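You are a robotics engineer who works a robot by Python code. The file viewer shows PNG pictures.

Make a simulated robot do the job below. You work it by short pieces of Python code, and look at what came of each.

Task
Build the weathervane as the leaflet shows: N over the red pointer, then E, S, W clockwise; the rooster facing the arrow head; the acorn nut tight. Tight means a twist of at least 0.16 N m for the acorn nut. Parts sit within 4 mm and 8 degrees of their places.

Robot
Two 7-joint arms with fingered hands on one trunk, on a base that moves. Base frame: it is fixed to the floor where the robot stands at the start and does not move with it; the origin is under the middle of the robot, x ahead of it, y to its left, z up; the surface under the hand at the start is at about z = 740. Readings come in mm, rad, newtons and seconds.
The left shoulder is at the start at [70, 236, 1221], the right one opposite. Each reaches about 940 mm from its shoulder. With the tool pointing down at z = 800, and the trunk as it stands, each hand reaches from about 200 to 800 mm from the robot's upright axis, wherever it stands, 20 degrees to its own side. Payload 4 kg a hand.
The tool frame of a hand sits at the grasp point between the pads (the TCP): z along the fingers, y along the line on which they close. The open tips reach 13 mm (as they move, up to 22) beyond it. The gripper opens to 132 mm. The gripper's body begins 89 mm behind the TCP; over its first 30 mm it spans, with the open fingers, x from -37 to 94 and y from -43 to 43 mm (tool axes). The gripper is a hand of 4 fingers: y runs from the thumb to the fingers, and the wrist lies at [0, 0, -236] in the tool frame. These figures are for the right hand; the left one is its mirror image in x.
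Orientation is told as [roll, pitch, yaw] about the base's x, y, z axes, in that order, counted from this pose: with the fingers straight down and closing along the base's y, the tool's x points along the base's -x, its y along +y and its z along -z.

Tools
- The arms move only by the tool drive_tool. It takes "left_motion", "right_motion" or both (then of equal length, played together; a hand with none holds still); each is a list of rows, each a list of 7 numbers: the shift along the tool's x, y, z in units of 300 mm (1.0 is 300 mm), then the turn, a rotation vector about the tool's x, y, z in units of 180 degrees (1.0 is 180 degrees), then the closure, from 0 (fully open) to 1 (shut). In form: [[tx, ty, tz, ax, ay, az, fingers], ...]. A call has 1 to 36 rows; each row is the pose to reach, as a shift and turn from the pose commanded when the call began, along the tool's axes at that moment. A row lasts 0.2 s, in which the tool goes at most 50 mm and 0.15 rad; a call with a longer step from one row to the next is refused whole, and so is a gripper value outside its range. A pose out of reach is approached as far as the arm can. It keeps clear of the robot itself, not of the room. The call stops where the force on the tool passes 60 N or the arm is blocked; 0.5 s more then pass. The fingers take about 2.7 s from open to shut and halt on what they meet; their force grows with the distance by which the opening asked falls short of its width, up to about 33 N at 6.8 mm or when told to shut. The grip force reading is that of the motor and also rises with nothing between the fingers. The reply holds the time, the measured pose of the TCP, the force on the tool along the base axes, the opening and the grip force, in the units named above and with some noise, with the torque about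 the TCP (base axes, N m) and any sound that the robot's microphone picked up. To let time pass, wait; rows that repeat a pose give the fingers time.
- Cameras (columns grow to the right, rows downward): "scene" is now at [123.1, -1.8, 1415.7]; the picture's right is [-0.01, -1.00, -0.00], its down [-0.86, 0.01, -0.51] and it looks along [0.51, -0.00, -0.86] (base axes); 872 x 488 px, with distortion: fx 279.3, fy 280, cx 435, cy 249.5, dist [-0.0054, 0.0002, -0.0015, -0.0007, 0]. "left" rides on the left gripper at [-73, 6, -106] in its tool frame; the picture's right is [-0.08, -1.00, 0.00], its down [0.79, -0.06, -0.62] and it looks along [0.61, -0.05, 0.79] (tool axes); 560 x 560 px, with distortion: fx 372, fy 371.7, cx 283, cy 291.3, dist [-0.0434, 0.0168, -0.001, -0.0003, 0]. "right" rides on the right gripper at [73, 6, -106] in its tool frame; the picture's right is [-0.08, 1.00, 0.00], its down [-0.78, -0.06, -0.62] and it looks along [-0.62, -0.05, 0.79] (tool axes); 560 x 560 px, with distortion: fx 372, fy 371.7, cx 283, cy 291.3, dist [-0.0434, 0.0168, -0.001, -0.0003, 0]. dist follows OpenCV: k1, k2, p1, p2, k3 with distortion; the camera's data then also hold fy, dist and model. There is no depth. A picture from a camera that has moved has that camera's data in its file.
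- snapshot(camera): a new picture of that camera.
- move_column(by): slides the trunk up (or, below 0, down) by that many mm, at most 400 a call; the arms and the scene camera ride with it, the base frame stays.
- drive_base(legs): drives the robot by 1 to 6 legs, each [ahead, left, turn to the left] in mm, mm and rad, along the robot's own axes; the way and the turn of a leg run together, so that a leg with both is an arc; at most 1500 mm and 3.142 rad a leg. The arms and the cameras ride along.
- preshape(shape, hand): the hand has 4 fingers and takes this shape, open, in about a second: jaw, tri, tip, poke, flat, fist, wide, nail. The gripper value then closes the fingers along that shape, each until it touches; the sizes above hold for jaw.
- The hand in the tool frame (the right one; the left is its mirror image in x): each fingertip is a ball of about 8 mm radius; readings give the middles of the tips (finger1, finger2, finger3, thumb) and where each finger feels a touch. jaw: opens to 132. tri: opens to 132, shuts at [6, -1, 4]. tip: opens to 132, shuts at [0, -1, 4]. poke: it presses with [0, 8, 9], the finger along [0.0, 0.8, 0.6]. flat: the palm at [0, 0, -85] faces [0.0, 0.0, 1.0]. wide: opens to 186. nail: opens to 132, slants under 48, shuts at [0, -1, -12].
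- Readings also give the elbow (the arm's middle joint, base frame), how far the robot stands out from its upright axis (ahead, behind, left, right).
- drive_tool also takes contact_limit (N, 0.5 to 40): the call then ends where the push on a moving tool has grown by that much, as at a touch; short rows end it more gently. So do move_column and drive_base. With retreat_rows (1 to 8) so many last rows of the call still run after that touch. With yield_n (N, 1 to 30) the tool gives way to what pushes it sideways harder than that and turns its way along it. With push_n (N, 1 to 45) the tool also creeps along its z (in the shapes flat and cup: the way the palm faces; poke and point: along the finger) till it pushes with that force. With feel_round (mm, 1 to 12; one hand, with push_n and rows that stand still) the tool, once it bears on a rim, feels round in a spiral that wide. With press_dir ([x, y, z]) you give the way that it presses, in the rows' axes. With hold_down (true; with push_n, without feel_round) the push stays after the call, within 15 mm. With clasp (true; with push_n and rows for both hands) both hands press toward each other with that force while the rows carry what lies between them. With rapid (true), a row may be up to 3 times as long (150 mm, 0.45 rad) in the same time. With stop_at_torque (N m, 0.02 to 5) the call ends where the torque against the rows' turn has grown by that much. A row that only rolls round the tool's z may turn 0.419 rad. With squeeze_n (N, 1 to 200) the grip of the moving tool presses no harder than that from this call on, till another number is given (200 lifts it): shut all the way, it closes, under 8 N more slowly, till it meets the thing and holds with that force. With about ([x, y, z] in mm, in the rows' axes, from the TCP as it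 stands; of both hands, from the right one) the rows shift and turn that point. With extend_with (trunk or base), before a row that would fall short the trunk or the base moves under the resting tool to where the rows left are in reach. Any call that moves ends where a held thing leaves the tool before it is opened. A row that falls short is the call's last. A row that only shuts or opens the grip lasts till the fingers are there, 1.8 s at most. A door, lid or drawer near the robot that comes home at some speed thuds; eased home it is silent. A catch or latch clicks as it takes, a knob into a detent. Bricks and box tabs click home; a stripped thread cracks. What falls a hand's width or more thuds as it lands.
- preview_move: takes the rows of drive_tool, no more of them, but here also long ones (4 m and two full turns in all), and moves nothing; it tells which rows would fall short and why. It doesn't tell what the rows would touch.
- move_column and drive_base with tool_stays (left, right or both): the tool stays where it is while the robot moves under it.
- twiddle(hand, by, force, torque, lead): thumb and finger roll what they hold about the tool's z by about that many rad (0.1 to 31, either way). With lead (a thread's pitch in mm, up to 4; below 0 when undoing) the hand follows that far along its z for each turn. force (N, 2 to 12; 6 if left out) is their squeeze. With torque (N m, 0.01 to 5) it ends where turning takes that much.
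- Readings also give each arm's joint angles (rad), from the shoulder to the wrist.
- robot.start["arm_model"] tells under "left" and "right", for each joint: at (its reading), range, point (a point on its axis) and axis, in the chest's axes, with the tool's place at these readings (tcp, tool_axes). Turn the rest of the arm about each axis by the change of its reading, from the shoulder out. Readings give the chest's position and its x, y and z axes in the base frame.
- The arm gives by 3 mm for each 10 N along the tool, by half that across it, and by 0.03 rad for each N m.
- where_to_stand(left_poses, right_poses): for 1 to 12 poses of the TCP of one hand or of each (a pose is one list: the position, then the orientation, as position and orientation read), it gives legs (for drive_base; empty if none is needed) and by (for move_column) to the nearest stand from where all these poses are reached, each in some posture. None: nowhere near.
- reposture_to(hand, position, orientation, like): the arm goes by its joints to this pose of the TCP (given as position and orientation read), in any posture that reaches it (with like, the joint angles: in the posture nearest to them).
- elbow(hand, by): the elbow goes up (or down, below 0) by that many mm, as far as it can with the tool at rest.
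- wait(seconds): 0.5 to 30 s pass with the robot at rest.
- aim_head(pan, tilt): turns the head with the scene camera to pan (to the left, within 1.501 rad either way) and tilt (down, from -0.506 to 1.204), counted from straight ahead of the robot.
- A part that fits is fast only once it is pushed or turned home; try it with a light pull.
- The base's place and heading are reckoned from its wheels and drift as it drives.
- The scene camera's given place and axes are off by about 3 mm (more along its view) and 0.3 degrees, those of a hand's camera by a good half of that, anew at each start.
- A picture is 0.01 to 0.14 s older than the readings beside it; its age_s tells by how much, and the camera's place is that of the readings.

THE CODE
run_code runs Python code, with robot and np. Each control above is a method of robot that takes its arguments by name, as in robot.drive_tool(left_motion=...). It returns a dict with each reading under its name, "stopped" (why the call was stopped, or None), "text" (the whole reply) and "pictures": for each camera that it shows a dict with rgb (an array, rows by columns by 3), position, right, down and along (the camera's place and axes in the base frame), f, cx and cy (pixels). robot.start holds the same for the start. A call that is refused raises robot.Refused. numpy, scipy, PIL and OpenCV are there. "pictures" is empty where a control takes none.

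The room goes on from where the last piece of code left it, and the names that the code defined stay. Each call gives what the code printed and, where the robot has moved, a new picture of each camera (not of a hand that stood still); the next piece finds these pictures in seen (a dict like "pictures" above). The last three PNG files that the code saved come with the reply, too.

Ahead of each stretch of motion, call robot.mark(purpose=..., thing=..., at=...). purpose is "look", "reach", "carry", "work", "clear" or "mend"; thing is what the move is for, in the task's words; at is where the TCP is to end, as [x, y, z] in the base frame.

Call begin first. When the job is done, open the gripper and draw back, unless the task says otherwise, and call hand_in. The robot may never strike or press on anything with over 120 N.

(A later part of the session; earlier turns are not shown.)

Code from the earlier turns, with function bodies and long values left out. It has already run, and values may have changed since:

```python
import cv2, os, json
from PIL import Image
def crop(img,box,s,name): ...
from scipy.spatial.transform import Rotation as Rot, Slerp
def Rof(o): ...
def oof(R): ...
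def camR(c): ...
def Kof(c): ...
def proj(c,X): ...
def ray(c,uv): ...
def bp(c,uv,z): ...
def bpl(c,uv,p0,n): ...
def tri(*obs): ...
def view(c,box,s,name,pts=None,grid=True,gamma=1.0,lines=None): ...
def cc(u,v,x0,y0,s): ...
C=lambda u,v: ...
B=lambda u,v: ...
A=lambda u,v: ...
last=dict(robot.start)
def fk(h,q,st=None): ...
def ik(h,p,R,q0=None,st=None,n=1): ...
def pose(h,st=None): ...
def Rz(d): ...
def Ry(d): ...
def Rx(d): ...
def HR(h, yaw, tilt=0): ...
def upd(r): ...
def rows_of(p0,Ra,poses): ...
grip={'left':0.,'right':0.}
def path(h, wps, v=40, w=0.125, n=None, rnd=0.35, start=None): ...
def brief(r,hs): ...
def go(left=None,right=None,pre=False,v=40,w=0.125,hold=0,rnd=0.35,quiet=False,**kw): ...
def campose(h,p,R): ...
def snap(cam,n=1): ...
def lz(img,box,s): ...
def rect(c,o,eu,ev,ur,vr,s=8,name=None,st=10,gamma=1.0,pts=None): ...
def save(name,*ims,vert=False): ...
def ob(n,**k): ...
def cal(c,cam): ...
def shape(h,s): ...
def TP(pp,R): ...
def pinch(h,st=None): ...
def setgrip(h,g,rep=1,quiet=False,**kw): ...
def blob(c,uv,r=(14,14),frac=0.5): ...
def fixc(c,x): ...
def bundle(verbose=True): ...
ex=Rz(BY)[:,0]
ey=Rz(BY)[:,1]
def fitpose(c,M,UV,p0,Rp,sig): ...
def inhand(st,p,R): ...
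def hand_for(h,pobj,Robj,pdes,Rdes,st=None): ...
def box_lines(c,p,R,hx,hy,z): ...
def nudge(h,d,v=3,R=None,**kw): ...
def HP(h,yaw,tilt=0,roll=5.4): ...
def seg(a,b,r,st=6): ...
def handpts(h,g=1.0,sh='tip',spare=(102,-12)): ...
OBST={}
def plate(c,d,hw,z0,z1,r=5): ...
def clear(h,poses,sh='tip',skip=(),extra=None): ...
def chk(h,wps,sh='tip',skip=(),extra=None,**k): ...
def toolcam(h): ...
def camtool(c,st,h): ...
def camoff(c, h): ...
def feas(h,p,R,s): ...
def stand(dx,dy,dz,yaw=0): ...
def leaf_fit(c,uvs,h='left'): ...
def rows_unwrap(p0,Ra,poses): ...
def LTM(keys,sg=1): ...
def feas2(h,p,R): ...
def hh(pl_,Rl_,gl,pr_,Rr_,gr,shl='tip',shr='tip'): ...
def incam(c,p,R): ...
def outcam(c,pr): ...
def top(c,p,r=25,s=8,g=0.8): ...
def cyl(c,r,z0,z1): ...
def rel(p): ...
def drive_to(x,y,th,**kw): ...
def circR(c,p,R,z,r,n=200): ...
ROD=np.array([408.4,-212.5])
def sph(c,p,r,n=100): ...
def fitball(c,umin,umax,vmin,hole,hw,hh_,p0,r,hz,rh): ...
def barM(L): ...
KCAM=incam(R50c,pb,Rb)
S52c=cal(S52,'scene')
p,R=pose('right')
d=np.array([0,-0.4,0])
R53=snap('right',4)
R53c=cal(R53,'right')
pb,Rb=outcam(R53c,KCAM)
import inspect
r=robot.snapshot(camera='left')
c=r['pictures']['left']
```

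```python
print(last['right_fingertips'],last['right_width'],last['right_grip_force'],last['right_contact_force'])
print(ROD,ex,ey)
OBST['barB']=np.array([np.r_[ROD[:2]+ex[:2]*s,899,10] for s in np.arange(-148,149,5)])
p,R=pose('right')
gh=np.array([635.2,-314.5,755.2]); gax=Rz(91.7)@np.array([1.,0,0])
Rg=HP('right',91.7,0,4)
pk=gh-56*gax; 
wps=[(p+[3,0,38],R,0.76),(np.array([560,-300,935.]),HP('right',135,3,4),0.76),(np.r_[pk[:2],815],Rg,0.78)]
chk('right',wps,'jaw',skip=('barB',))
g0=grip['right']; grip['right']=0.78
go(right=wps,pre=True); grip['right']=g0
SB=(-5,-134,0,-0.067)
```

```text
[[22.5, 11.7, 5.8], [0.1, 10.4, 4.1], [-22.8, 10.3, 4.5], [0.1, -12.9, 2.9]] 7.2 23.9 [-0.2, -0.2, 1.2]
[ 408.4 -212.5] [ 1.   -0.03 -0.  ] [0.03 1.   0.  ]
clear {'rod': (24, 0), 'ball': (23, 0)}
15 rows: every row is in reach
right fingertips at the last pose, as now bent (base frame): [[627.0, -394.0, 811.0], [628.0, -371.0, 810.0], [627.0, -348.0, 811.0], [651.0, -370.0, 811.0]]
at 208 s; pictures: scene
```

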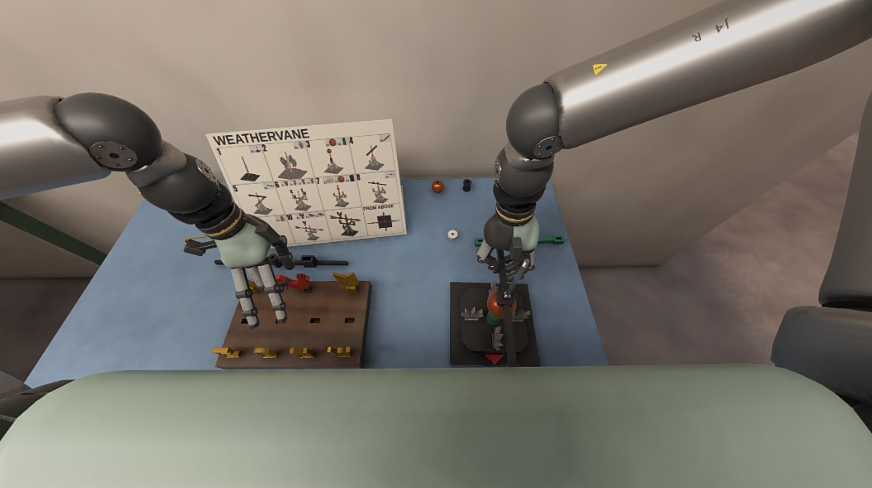

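```python
robot.mark(purpose='clear',thing='black arm',at=[474,-216,944])
setgrip('right',0.78,1)
robot.mark(purpose='reach',thing='green arm',at=[float(pk[0]),float(pk[1]),815.])
p,R=pose('right')
wps=[(p+[3,0,40],R,0.78),(np.array([560,-300,935.]),HP('right',135,3,4),0.78),(np.r_[pk[:2],815],Rg,0.78)]
r=go(right=wps,v=38,w=0.12)
print(last['right_fingertips'])
# where would things be from stand B
sB=stand(-5,-134,0,np.degrees(-0.067))
print(feas('right',np.r_[pk[:2],754],Rg,sB),feas('right',np.r_[ROD-56*ey[:2],1085],HP('right',88,5,4),sB),feas('right',np.r_[ROD-56*ey[:2],915],HP('right',88,5,4),sB))
print(feas('right',np.r_[ROD-56*ey[:2],1085],HP('right',88,5,4),last),feas('right',np.r_[ROD-56*ey[:2],915],HP('right',88,5,4),last))
```

```text
right p [ 471.2 -216.6  905.6] o [  4.35  -7.96 178.25] F [-0.1, 0.0, 0.0] T [-0.01, 0.01, 0.0] w 28.8 g 0.1 q [ 2.09  0.43 -2.2   2.2  -1.05  0.3  -1.46]
  | right joints allow a turn about the tool's z of: [4.538, -1.571]
[[23.0, 21.9, 5.4], [0.4, 22.4, 5.5], [-23.1, 21.7, 5.6], [0.3, -24.0, 4.1]]
right p [ 637.5 -370.   814. ] o [ 3.9  -0.06 91.5 ] F [-0.2, 1.3, -0.3] T [0.0, 0.03, 0.0] w 28.7 g 0.1 q [ 1.77  0.69 -2.2   1.58 -1.12  0.2  -0.73]
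  | right joints allow a turn about the tool's z of: [3.84, -2.269]
[[23.0, 21.9, 5.4], [0.4, 22.4, 5.5], [-23.1, 21.7, 5.6], [0.3, -24.0, 4.1]]
0.29(j5) 0.33(j5) 0.37(j5)
0.02(j4) X3
at 213 s; pictures: scene, right
```

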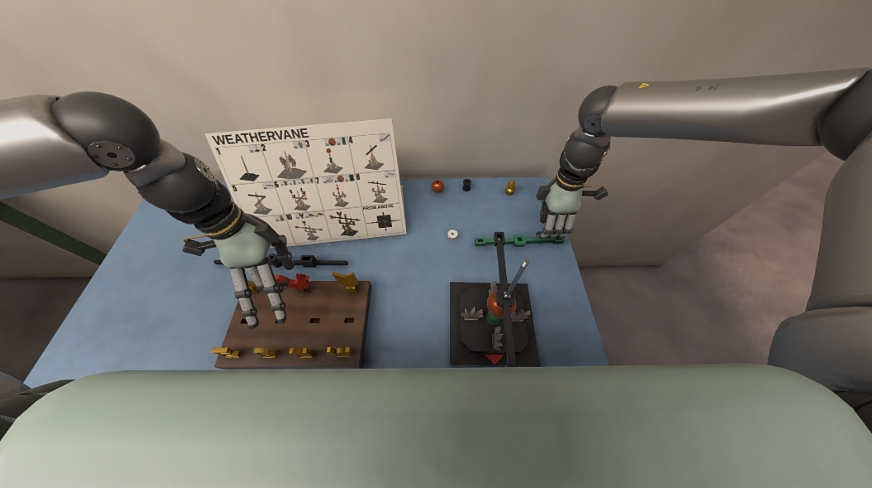

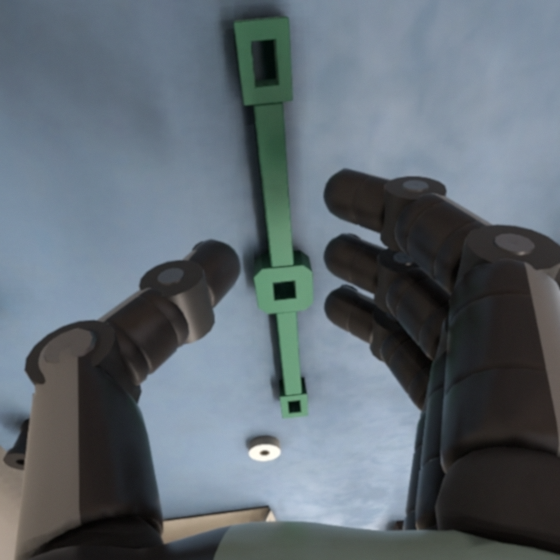

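```python
R40=snap('right',2)
robot.mark(purpose='reach',thing='green arm',at=[float(pk[0]),float(pk[1]),815.])
drive_to(-5,-134,-0.067,tool_stays='right')
R41=snap('right',3)
view(R41,(200,0,360,440),3,'a.png')
```

```text
left p [370.9 138.8 914.1] o [ 4.81  8.25 90.07] F [-0.1, 1.0, -0.5] T [0.0, -0.03, -0.03] w 27.1 g 0.1 q [ 2.12  1.23 -2.17  2.33 -1.3   0.21 -0.45]
right p [ 638.3 -367.9  816. ] o [ 3.95  0.23 91.56] F [-0.3, -0.1, 0.4] T [0.01, 0.01, -0.01] w 28.7 g 0.0 q [ 1.65  0.2  -2.23  0.88 -1.15  0.5  -0.91]
[-11.1, -131.8, -0.061]
at 216 s; pictures: scene, left, a.png
```

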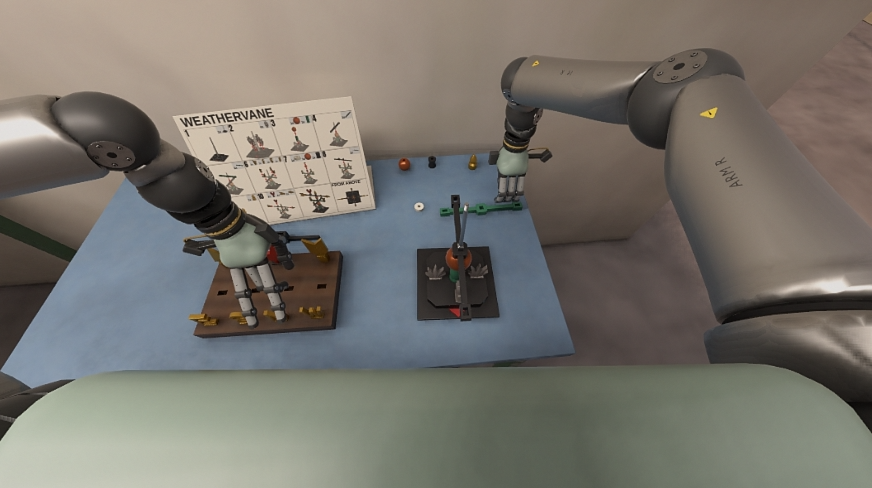

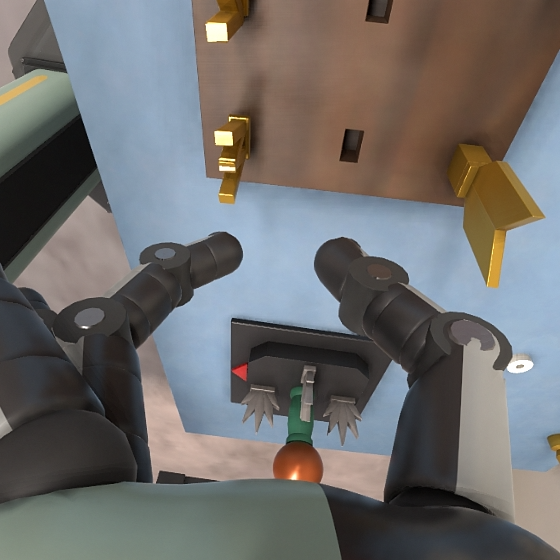

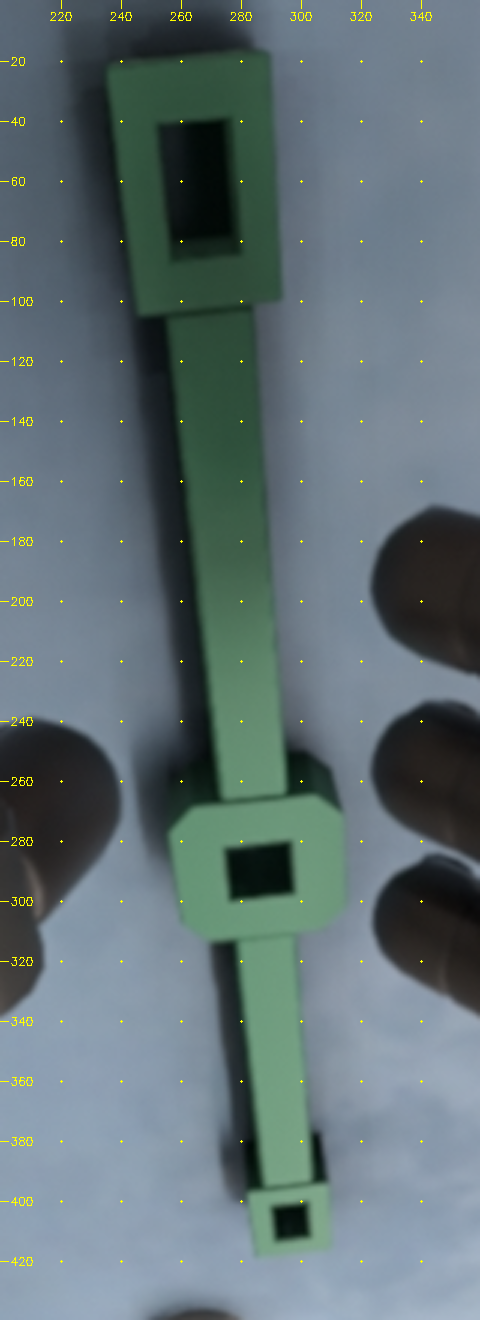

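```python
c=cal(R41,'right'); off=camoff(R41,'right'); print('off',off)
M=np.array([[-96,-10,0],[-96,10,0],[-6.3,-6.3,0],[-6.3,6.3,0],[6.3,6.3,0],[6.3,-6.3,0],[110,0,0],[-124,-10,0],[-124,10,0]],float)
UV=[(245.3,105.3),(293.5,99.5),(274.3,282),(297,280),(298,297.5),(276,299.7),(296.5,407),(235,20),(289.5,16)]
pg,Rgb,x,res=fitpose(c,M,UV,gh,Rz(91.7),[5,5,2,0.01,0.01,0.05]); print(pg,np.degrees(Rot.from_matrix(Rgb).as_rotvec()),x,res)
for uv in [(255,104),(284,101),(272.5,266),(295,264)]: print((bp(c,uv,pg[2]-1)-pg)@Rgb)
gM=M
```

```text
off [0.1  0.59 1.95]
[ 634.78 -314.2   755.91] [-0.03 -0.11 91.3 ] [ 0.31  0.41  0.71 -0.   -0.   -0.01] [[-0.33 -0.73]
 [ 0.77  0.3 ]
 [-0.31 -0.01]
 [-0.09 -0.34]
 [ 0.07  0.05]
 [-0.01  0.1 ]
 [ 0.08  0.06]
 [-0.47  0.85]
 [ 0.27 -0.37]]
[-95.67  -5.96  -0.92]
[-95.75   5.88  -0.91]
[-16.17  -6.16  -1.  ]
[-16.01   5.88  -0.98]
at 216 s; pictures: none, as the robot has not moved
```

```python
gax=Rgb[:,0].copy(); gax[2]=0
Rg=HP('right',91.3,-0.5,3)
pp=pg+off*[1,1,0]-56*gax
tgt=lambda z: np.r_[(pp-Rg@np.array([0,-0.9,4.8]))[:2],z]
robot.mark(purpose='reach',thing='green arm',at=[float(v) for v in tgt(754)])
go(right=[(tgt(785),Rg,0.80),(tgt(762),Rg,0.82)],v=22)
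R42=snap('right',2); c=cal(R42,'right')
print(last['right_fingertips'],pinch('right'))
view(R42,(160,0,420,480),2,'a.png',pts=proj(c,pg+gM@Rgb.T))
```

```text
right p [ 635.7 -369.3  761.1] o [ 3.27  0.29 91.56] F [-0.8, 0.1, -0.1] T [0.0, 0.03, 0.0] w 23.1 g 0.0 q [ 1.55  0.18 -2.24  0.84 -1.07  0.44 -0.9 ]
  | right joints allow a turn about the tool's z of: [4.363, -2.269]
[[23.4, 20.3, 6.2], [-0.4, 19.6, 5.2], [-23.2, 19.8, 4.6], [0.1, -19.5, 2.7]] [ 635.42 -369.18  757.16]
at 217 s; pictures: scene, right, a.png
```

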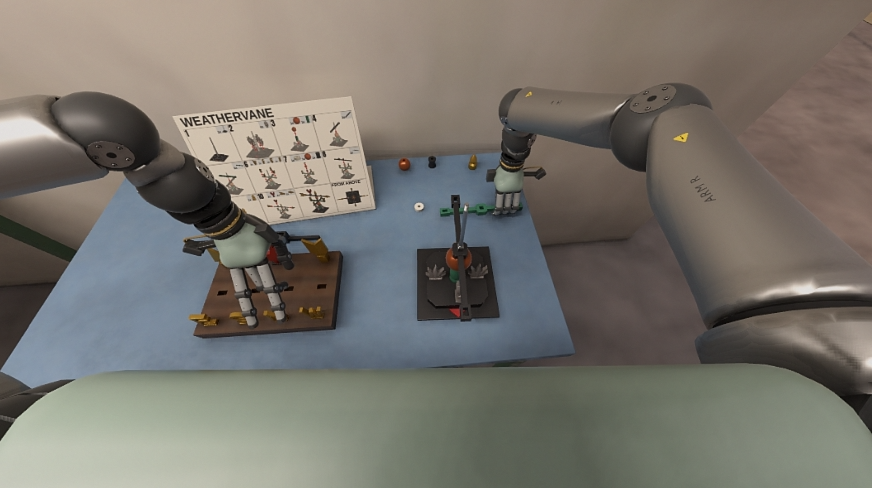

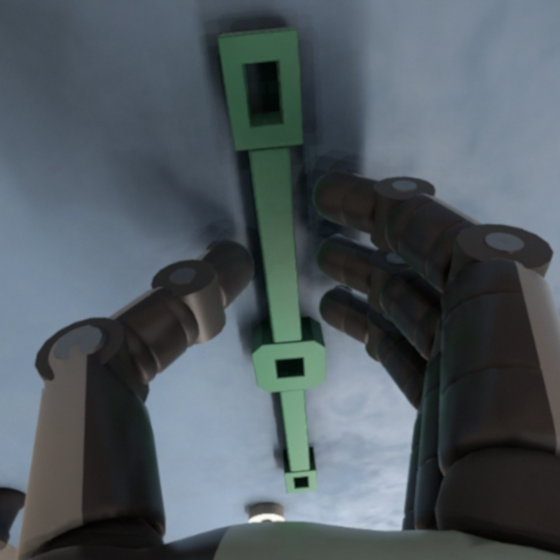

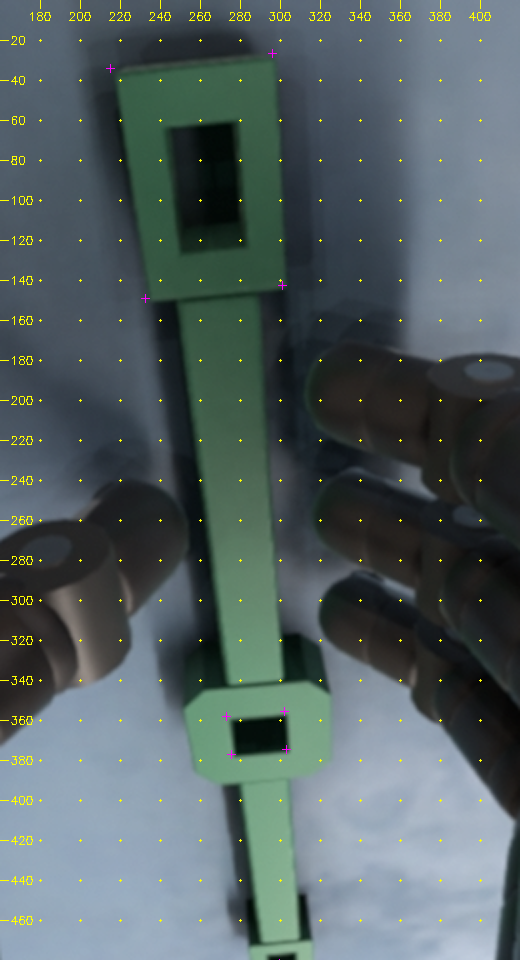

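```python
Rg=HP('right',91.4,-1.0,3.5)
p,R=pose('right')
go(right=[(np.r_[p[0]+0.3,p[1]-0.5,752.0],Rg,0.85)],v=2.5,contact_limit=2.0)
print(last['right_fingertips'],last.get('right_touch'))
p,R=pose('right'); print(p+np.array(last['right_fingertips'])@R.T)
```

```text
right p [ 635.4 -369.3  755.9] o [ 3.21  0.69 91.1 ] F [-0.1, 0.6, 0.7] T [0.05, 0.01, 0.01] w 21.0 g 0.1 q [ 1.54  0.17 -2.24  0.82 -1.07  0.44 -0.9 ]
STOPPED stopped in row 5 (right hand): the force on the tool changed by as much as was asked; the commanded pose now lies on the row's line, as far along as the tool got
  | right joints allow a turn about the tool's z of: [4.538, -2.269]
  | stopped in row 5 (right hand): the force on the tool changed by as much as was asked; the commanded pose now lies on the row's line, as far along as the tool got
[[22.3, 17.4, 6.8], [0.3, 18.3, 4.6], [-23.1, 18.1, 4.7], [0.1, -19.5, 2.7]] [[23.4, 5.3, 4.8], [-0.5, 5.4, 4.5], [-22.6, 5.6, 4.3], [-0.3, -7.4, 3.5]]
[[ 618.08 -392.    750.35]
 [ 616.88 -370.    752.34]
 [ 616.63 -346.6   751.94]
 [ 654.72 -369.07  752.11]]
at 219 s; pictures: scene, right
```

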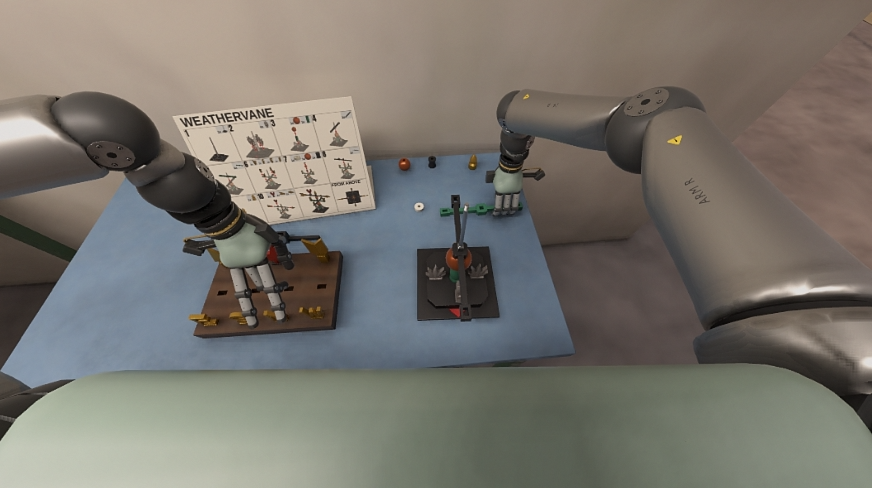

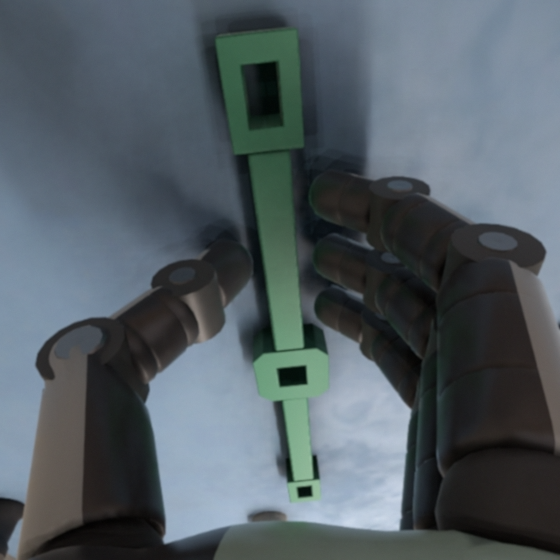

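```python
r=upd(robot.drive_tool(right_motion=[[0,0,1.2/300,0,0,0,0.9],[0,0,1.4/300,0,0,0,1.0],[0,0,1.4/300,0,0,0,1.0],[0,0,1.4/300,0,0,0,1.0]],squeeze_n=24)); grip['right']=1.0
brief(r,['right']); print(last['right_fingertips'])
p,R=pose('right'); print(p+np.array(last['right_fingertips'])@R.T)
R43=snap('right',2); view(R43,(160,0,420,520),2,'a.png')
```

```text
right p [ 635.5 -369.3  755.6] o [ 3.21  0.69 90.99] F [0.8, 0.8, 1.1] T [0.01, -0.04, -0.01] w 6.7 g 23.9 q [ 1.54  0.17 -2.24  0.82 -1.07  0.44 -0.9 ]
  | right_touch: [[22.6, 2.5, 5.7], [-0.4, 4.0, 5.1], [-23.7, 3.8, 5.3], [-0.4, -9.2, 4.7]]
  | right joints allow a turn about the tool's z of: [4.538, -2.269]
[[22.4, 9.3, 4.7], [-0.4, 8.8, 4.4], [-23.3, 10.2, 5.6], [0.0, -14.0, 4.0]]
[[ 626.34 -391.91  751.7 ]
 [ 626.46 -369.1   751.69]
 [ 624.6  -346.25  750.3 ]
 [ 649.25 -369.12  750.82]]
at 220 s; pictures: scene, right, a.png
```

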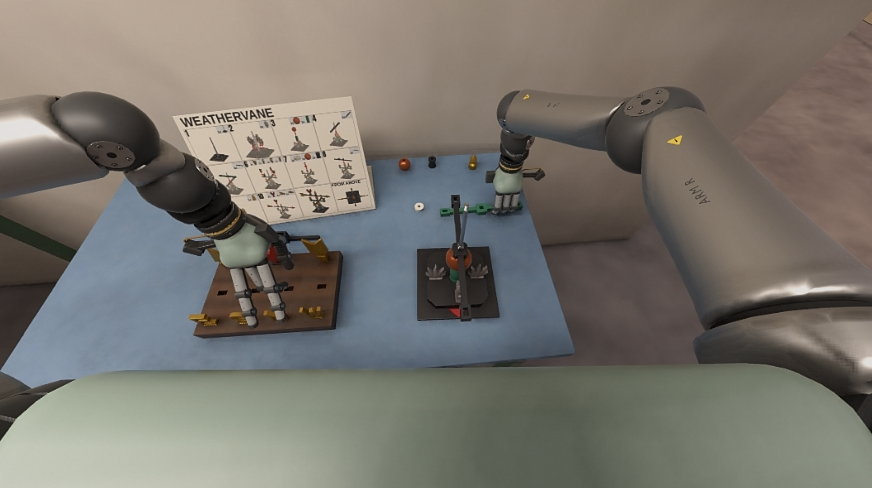

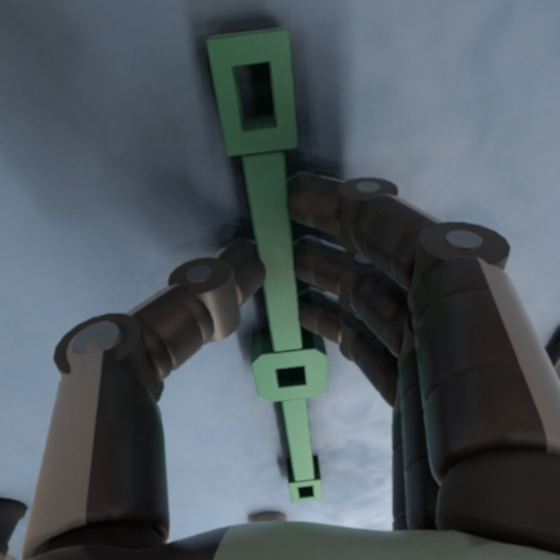

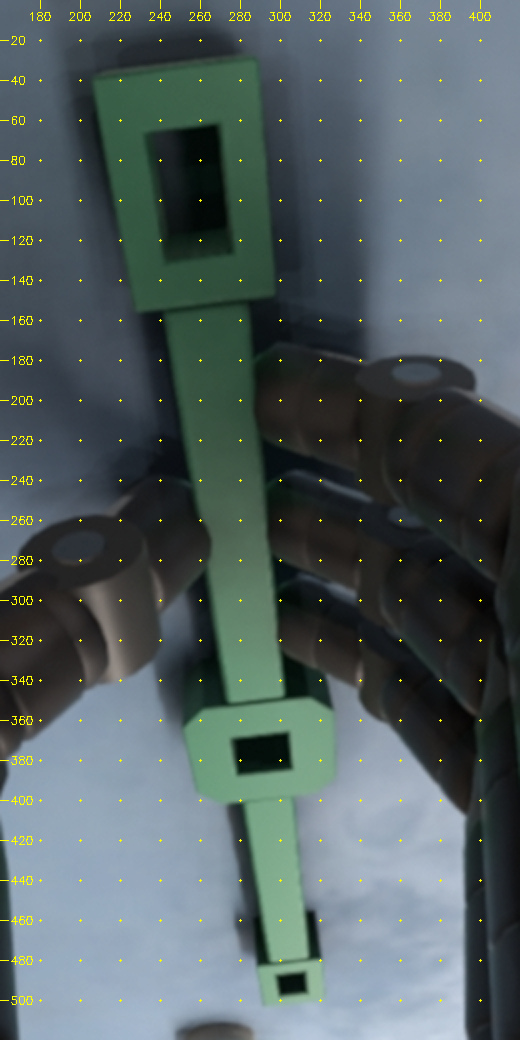

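```python
c=cal(R43,'right')
UV=[(227.5,156),(297,147.5),(276,369),(304.5,366),(306,384.5),(278.5,387.3),(306,491.5),(206.5,38),(288,29)]
pg,Rgb,x,res=fitpose(c,gM,UV,pg,Rgb,[5,5,3,0.03,0.03,0.05]); print(pg,np.degrees(Rot.from_matrix(Rgb).as_rotvec()),np.abs(res).max(),camoff(R43,'right'))
gin=incam(c,pg,Rgb)
pd,Rd=hand_for('right',pg+camoff(R43,'right'),Rgb,np.r_[ROD,1051+16+20],Rz(88)@Ry(-2))
print(pd,np.degrees(oof(Rd)))
p,R=pose('right')
robot.mark(purpose='carry',thing='green arm',at=[float(v) for v in pd])
wps=[(p+[0,0,40],R,1),(np.array([605,-355,950.]),R,1),(np.array([490,-300,pd[2]+3]),Rd,1),(pd,Rd,1)]
go(right=wps,v=30,w=0.1)
R44=snap('right',3); view(R44,(160,0,420,560),2,'a.png',pts=proj(cal(R44,'right'),(lambda q:q[0]+gM@q[1].T)(outcam(cal(R44,'right'),gin))))
print(last['right_fingertips'])
```

```text
[ 634.15 -312.28  757.22] [ 0.28 -0.14 92.08] 0.9225338379992536 [ 0.78 -1.31 -0.86]
[ 405.01 -268.06 1084.56] [ 3.16 -1.04 86.9 ]
right p [ 405.2 -268.2 1084.7] o [ 3.15 -0.8  87.2 ] F [1.1, 0.7, -0.4] T [-0.09, -0.05, 0.02] w 6.7 g 23.7 q [ 2.37  0.5  -1.95  2.07 -1.24  0.67 -0.04]
  | right_touch: [[23.7, 3.3, 5.0], [0.0, 3.2, 4.8], [-22.3, 5.3, 5.8], [0.2, -8.3, 3.9]]
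  | right joints allow a turn about the tool's z of: [2.967, -3.142]
[[22.4, 9.3, 4.7], [-0.4, 8.8, 4.4], [-23.3, 10.2, 5.6], [0.0, -14.0, 4.0]]
at 224 s; pictures: scene, right, a.png
```

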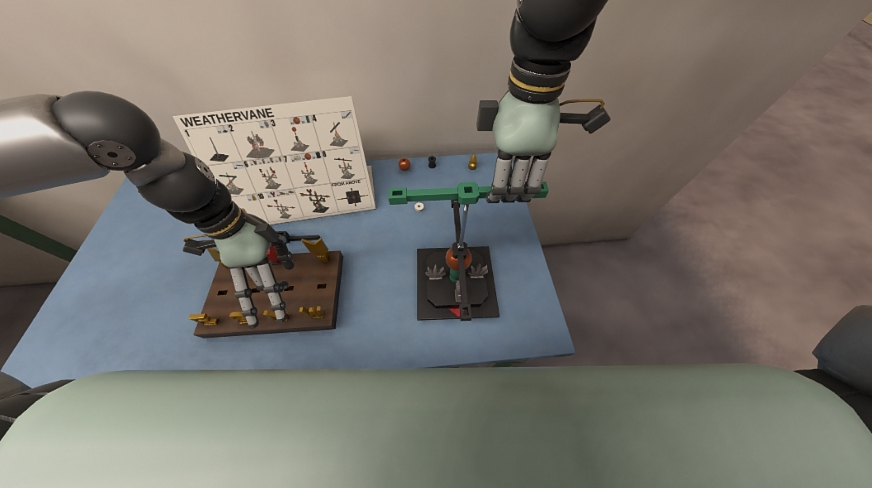

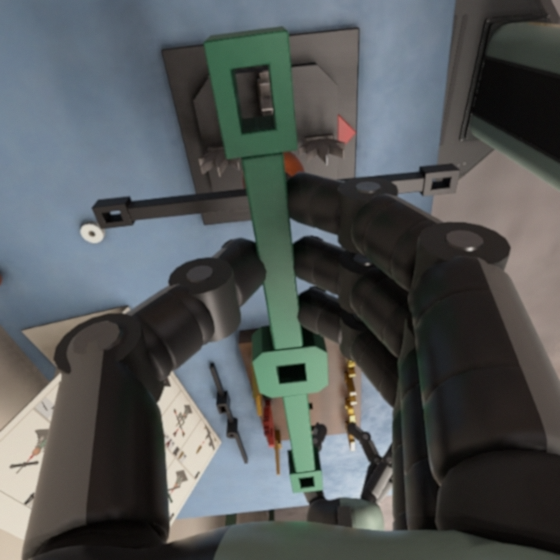

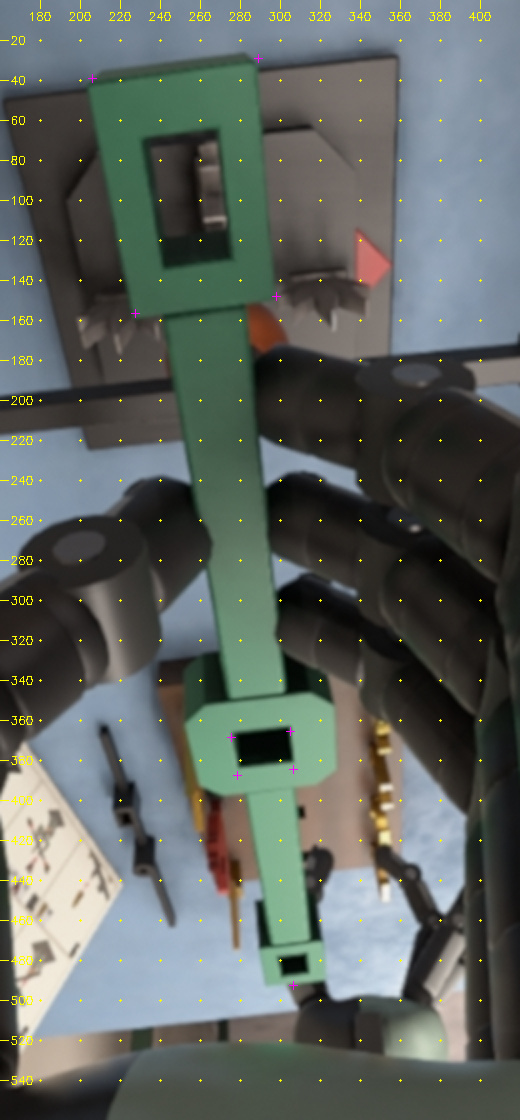

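```python
S44=snap('scene',4)
c=cal(R44,'right')
UV=[(227.5,159),(296.5,150.5),(276.5,366),(305,363),(306.5,381),(279,383.5),(307,482),(204.5,40.5),(286.5,31.5)]
p0,R0_=outcam(c,gin)
pg,Rgb,x,res=fitpose(c,gM,UV,p0,R0_,[2,2,3,0.05,0.08,0.05]); print(pg,np.degrees(Rot.from_matrix(Rgb).as_euler('xyz')),np.round(res,1),camoff(R44,'right'))
gin=incam(c,pg,Rgb)
a=view(R44,(80,180,150,240),7,None); b=view(R44,(405,150,475,210),7,None)
save('a.png',a,b)
cs=cal(S44,'scene')
view(S44,(435,170,500,280),9,'b.png',pts=proj(cs,[pg,np.r_[ROD,1050.7],np.r_[ROD,925]]))
```

```text
[ 407.7  -209.75 1085.22] [ 1.36  0.03 88.7 ] [[-1.2 -0.3]
 [ 0.9  0.1]
 [-0.6 -0.8]
 [ 0.1 -0.4]
 [ 0.4 -0.2]
 [ 0.1 -0.3]
 [-0.1  1. ]
 [-1.1  1.3]
 [ 1.4 -0.5]] [ 0.2  -2.18 -0.16]
at 224 s; pictures: a.png, b.png
```

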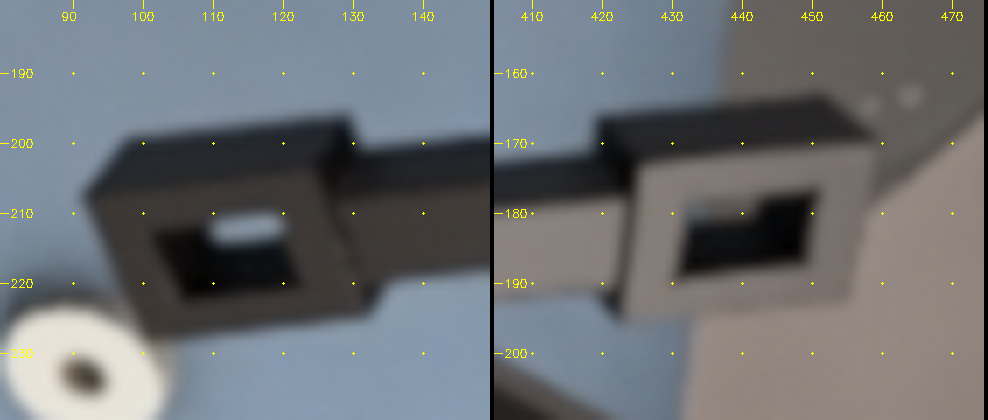

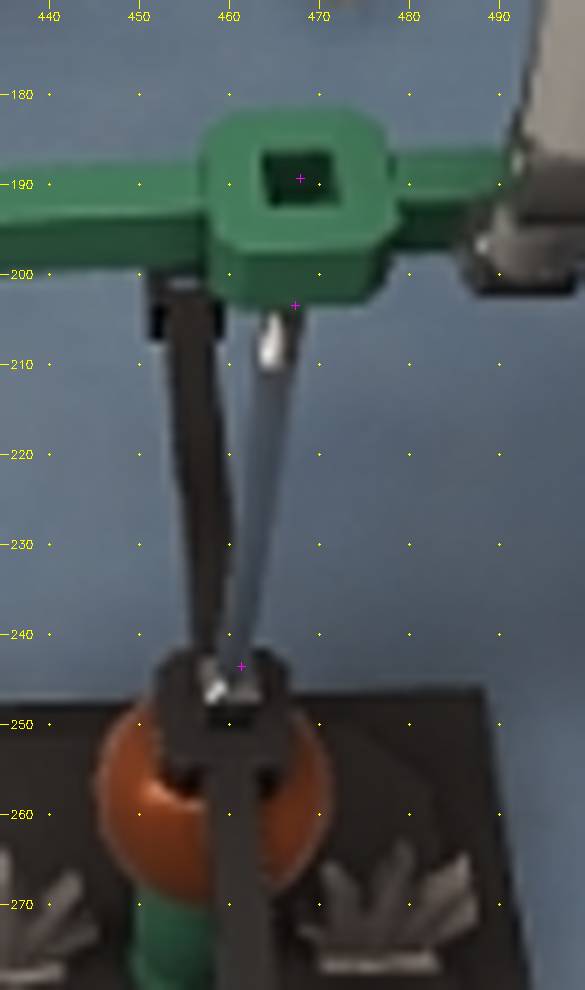

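```python
Sk=np.mean([bp(c,uv,906.5) for uv in [(101.3,212.5),(119.5,209.5),(122.5,220.5),(105.5,222.5)]],0)
Nk=np.mean([bp(c,uv,906.5) for uv in [(431.7,178.2),(451.3,176.2),(449,187),(430.7,189)]],0)
print(Sk,Nk,(Sk+Nk)/2,np.linalg.norm(Sk-Nk),np.degrees(np.arctan2(*(Sk-Nk)[1::-1])))
hb=pg-16*Rgb[:,2]; print('hub bottom',hb)
# scene: hub centre vs rod
print(bp(cs,(467.7,189.4),pg[2]), bpl(cs,(465.5,209),[408.3,0,0],[1,0,0]), bpl(cs,(462.6,228),[408.3,0,0],[1,0,0]), bpl(cs,(460.7,241),[408.3,0,0],[1,0,0]))
```

```text
[ 543.57 -214.84  906.5 ] [ 272.98 -204.08  906.5 ] [ 408.27 -209.46  906.5 ] 270.7984471967021 -2.2769957206529567
hub bottom [ 407.32 -209.75 1069.23]
[ 407.55 -209.49 1085.22] [ 408.3  -210.68 1036.5 ] [ 408.3  -210.41  980.61] [ 408.3  -210.37  935.33]
at 224 s; pictures: none, as the robot has not moved
```

```python
p,R=pose('right')
view(S44,(465,60,620,215),6,'a.png',pts=proj(cs,p+np.array([[-40,-30,-138],[-40,-30,-100],[-40,0,-138],[-40,0,-100],[-50,-30,-120],[-56,0,-138],[-56,0,-100]])@R.T))
for uv in [(478,129),(480,101),(497,101)]:
    for yy in (-40,-20,0,20):
        X=bpl(cs,uv,p+R[:,1]*yy,R[:,1]); print(uv,yy,(X-p)@R)
```

```text
(478, 129) -40 [-48.78 -40.   -75.43]
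(478, 129) -20 [-52.8  -20.   -88.38]
(478, 129) 0 [ -56.83   -0.   -101.34]
(478, 129) 20 [ -60.85   20.   -114.29]
(480, 101) -40 [ -51.65  -40.   -114.78]
(480, 101) -20 [ -55.51  -20.   -125.53]
(480, 101) 0 [ -59.38    0.   -136.28]
(480, 101) 20 [ -63.24   20.   -147.02]
(497, 101) -40 [ -29.61  -40.   -114.76]
(497, 101) -20 [ -34.71  -20.   -125.51]
(497, 101) 0 [ -39.81   -0.   -136.26]
(497, 101) 20 [ -44.91   20.   -147.01]
at 224 s; pictures: a.png
```

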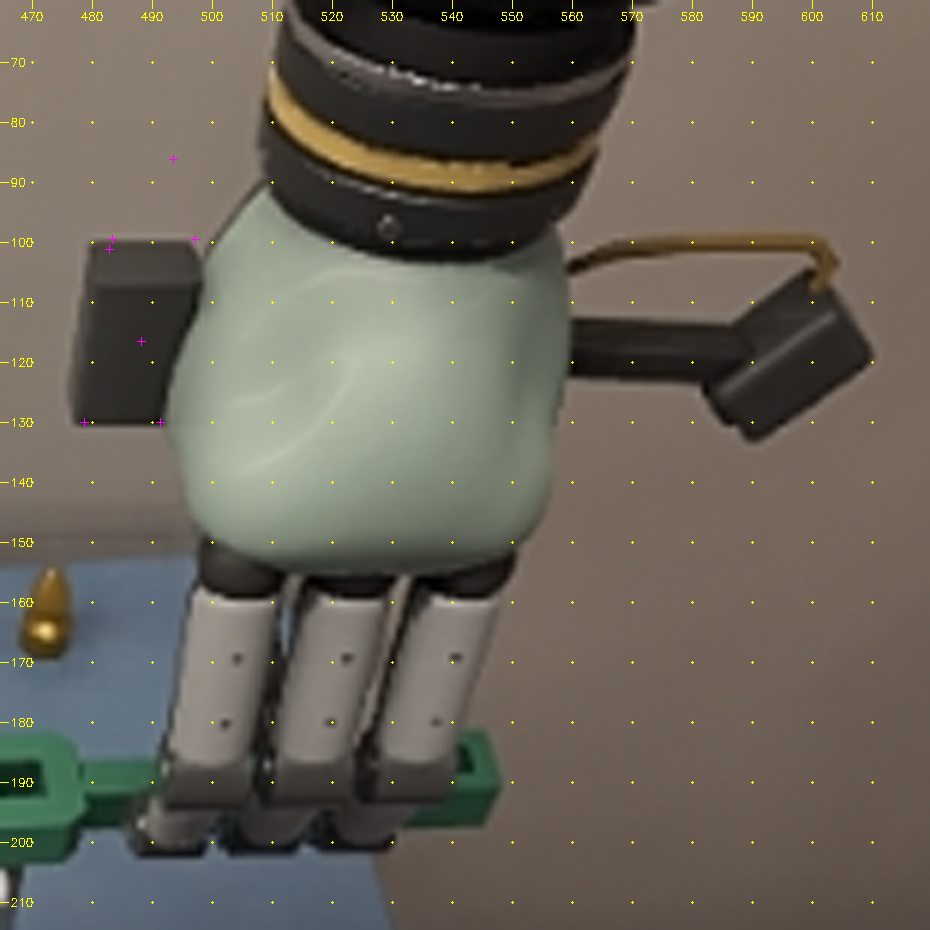

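```python
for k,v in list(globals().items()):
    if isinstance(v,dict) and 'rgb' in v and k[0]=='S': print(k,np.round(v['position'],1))
im=np.array(Image.open('s.png'))
Image.fromarray(cv2.resize(im[280:480,730:900],None,fx=5,fy=5,interpolation=cv2.INTER_CUBIC)).save('a.png')
view(S44,(170,170,330,340),5,'b.png')
```

```text
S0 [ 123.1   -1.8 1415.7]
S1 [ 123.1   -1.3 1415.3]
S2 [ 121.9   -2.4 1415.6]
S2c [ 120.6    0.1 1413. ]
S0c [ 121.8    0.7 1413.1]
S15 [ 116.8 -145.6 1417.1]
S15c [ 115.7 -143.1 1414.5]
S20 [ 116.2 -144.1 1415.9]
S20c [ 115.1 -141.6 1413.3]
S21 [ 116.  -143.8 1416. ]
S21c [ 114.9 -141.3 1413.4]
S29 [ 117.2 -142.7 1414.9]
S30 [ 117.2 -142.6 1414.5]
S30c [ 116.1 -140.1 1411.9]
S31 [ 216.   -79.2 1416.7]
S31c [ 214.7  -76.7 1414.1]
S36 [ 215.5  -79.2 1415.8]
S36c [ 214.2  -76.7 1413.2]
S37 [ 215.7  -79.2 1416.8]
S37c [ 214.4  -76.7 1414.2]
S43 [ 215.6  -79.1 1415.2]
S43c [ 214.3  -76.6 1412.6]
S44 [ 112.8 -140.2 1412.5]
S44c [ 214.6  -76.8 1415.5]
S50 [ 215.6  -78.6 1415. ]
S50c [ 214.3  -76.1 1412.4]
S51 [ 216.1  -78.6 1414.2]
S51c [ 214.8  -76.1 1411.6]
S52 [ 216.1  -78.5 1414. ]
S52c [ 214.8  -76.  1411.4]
at 224 s; pictures: a.png, b.png
```

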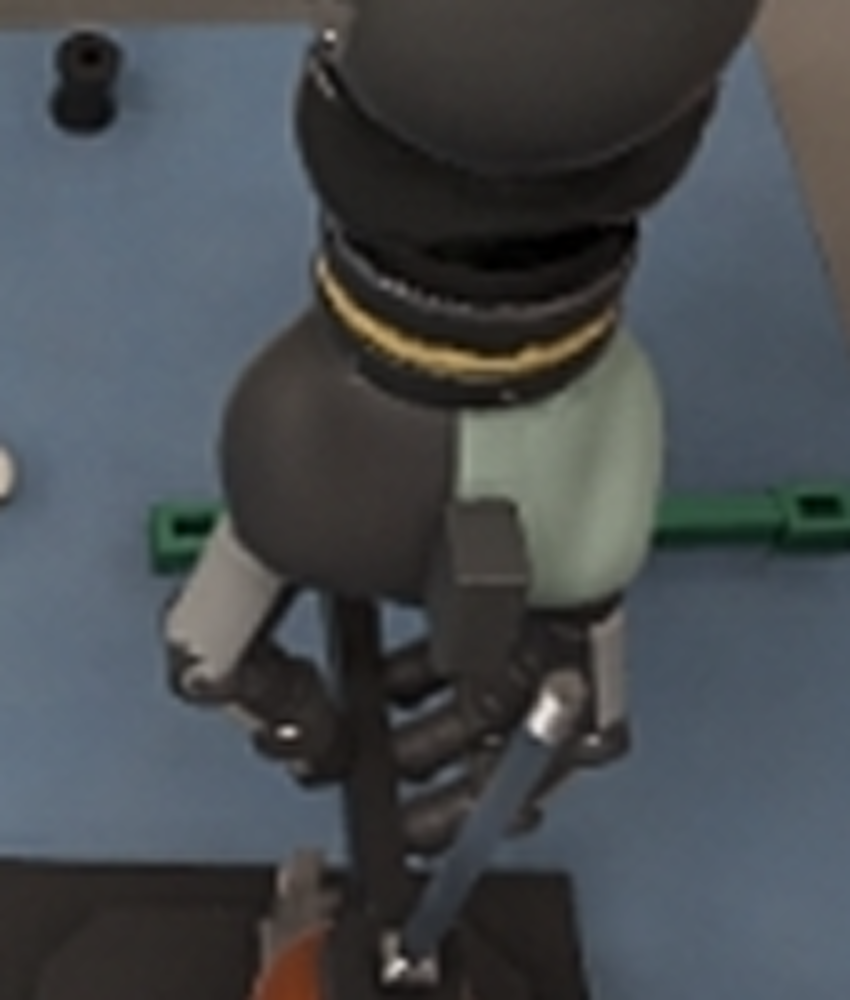

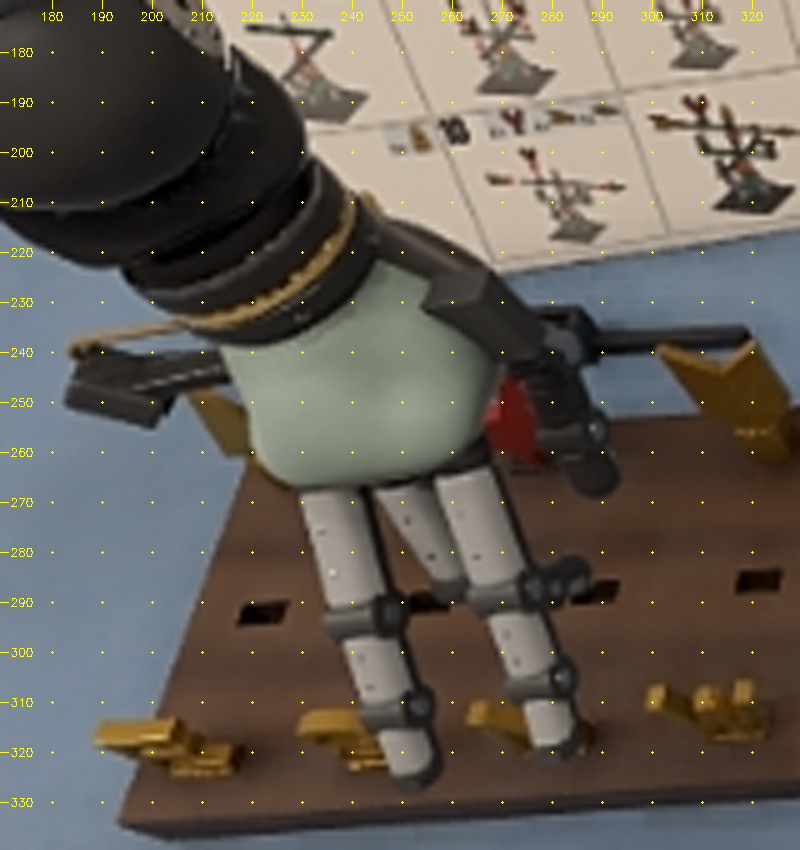

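```python
def intool(c,p,R):
    d=dict(c); d['position']=R.T@(c['position']-p)
    for k in('right','down','along'): d[k]=R.T@c[k]
    return d
cA=intool(S52c,np.array([471.2,-216.4,906]),Rof(np.radians([4.35,-7.96,178.36])))
cB=intool(cs,p,R)
for a,b in [((521.9,247.6),(479.3,107)),((513.6,247.6),(480,100)),((518.2,259.8),(476,130))]:
    print(tri((cA,a),(cB,b)))
print('rod in tool at seat', (np.r_[ROD+[0,2.5],1050.7]-(p+[0.8,-0.5,-(pg[2]-922.5)]))@R)
```

```text
(array([ -58.94,    5.04, -133.19]), [1.1, 1.5])
(array([ -57.63,   -7.53, -133.8 ]), [0.4, 0.6])
(array([ -59.13,    4.  , -103.28]), [0.6, 0.9])
rod in tool at seat [ -60.54    7.5  -127.67]
at 224 s; pictures: none, as the robot has not moved
```

```python
off=camoff(R44,'right')
Rdes=Rz(87.9)@Ry(-2)@Rx(1.0)
ctr=np.array([408.3,-210.2])+off[:2]      # rod axis in terms of the hand's reading
def hp_(ztop): return hand_for('right',pg+off-8*Rgb[:,2],Rgb,np.r_[ctr,ztop-8],Rdes)
w1=hp_(1074); w2=hp_(950)
print(w1[0],np.degrees(oof(w1[1])),w2[0])
robot.mark(purpose='carry',thing='green arm',at=[float(v) for v in hp_(922.5)[0]])
wS=hp_(920.5)
go(right=[(w1[0],w1[1],1),(w2[0],w2[1],1)],v=8,w=0.03,rnd=0.2,contact_limit=3.5)
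R45=snap('right',3); S45=snap('scene',3)
view(R45,(200,300,400,520),4,'a.png'); view(S45,(430,170,510,290),8,'b.png')
```

```text
[ 405.14 -268.84 1071.63] [ 2.85 -2.84 86.4 ] [ 405.14 -268.84  947.63]
right p [ 405.3 -268.9  945.6] o [ 2.81 -2.75 86.  ] F [0.9, 0.0, -0.8] T [-0.05, 0.0, 0.01] w 6.2 g 23.8 q [ 2.11  0.51 -2.08  2.15 -1.08  0.31  0.03]
  | right_touch: [[23.0, 4.4, 4.3], [-1.3, 4.4, 4.9], [-23.5, 3.6, 4.9], [-0.2, -7.5, 4.4]]
  | right joints allow a turn about the tool's z of: [2.967, -3.142]
at 230 s; pictures: scene, right, a.png, b.png
```

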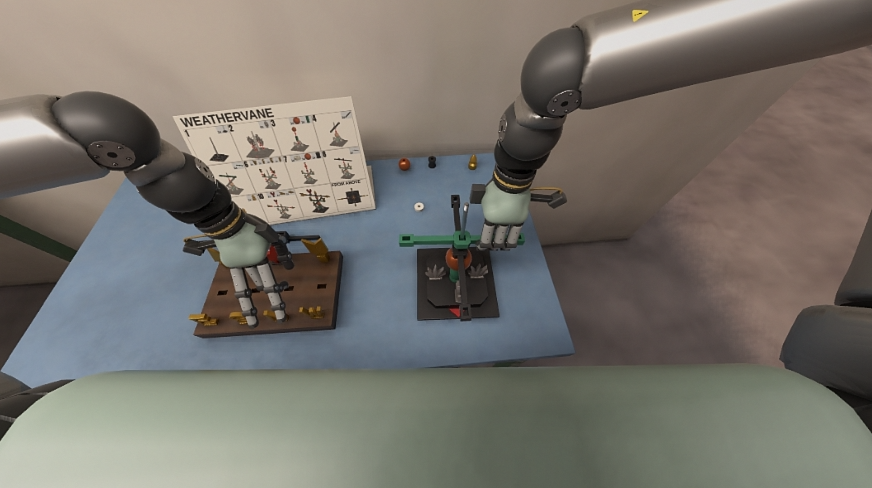

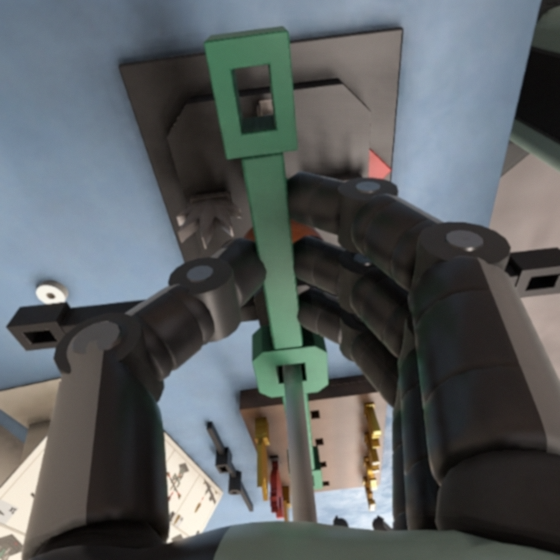

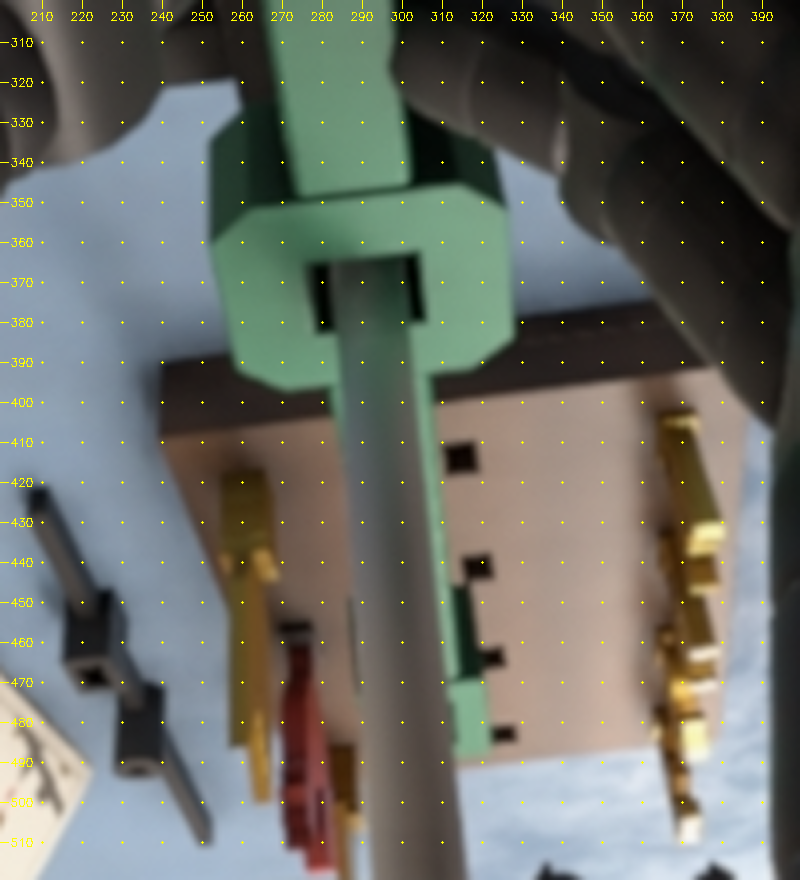

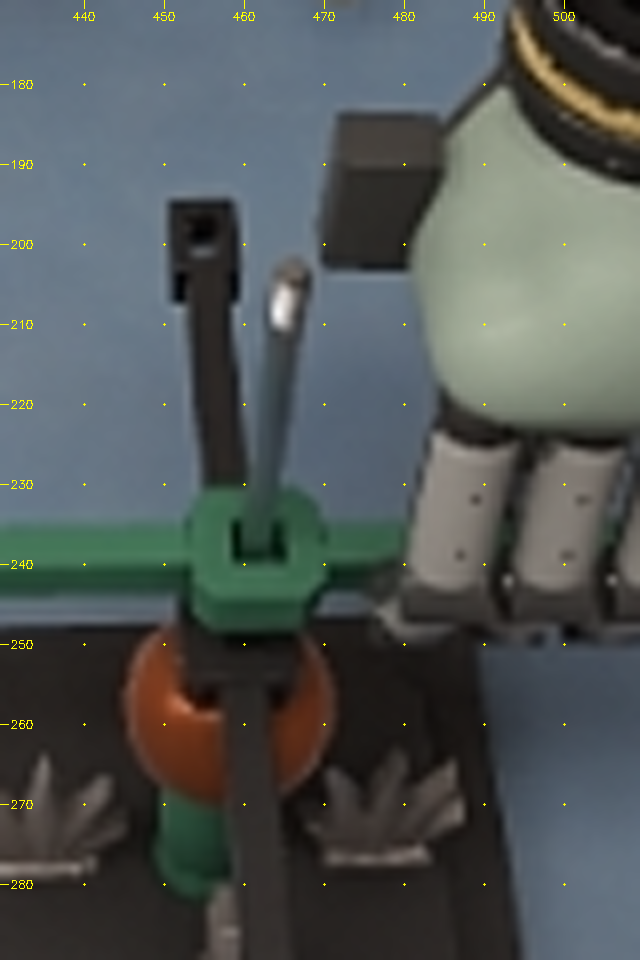

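```python
p,R=pose('right')
go(right=[(np.r_[p[0]-0.2,p[1],914.],Rz(0.4)@R,1)],v=3.5,contact_limit=5)
R46=snap('right',3); S46=snap('scene',3)
view(R46,(200,300,400,520),4,'a.png'); view(S46,(390,170,540,290),6,'b.png')
```

```text
right p [ 404.8 -268.1  920.4] o [ 3.04 -2.69 86.75] F [0.2, 0.3, 1.0] T [0.06, 0.03, 0.01] w 6.1 g 23.9 q [ 2.05  0.5  -2.1   2.14 -1.06  0.25  0.01]
STOPPED stopped in row 11 (right hand): the force on the tool changed by as much as was asked; the commanded pose now lies on the row's line, as far along as the tool got
  | right_touch: [[23.3, 4.6, 5.3], [-0.1, 3.9, 4.6], [-23.4, 4.6, 5.2], [-0.8, -7.6, 3.7]]
  | right joints allow a turn about the tool's z of: [2.967, -3.142]
  | stopped in row 11 (right hand): the force on the tool changed by as much as was asked; the commanded pose now lies on the row's line, as far along as the tool got
at 233 s; pictures: scene, right, a.png, b.png
```

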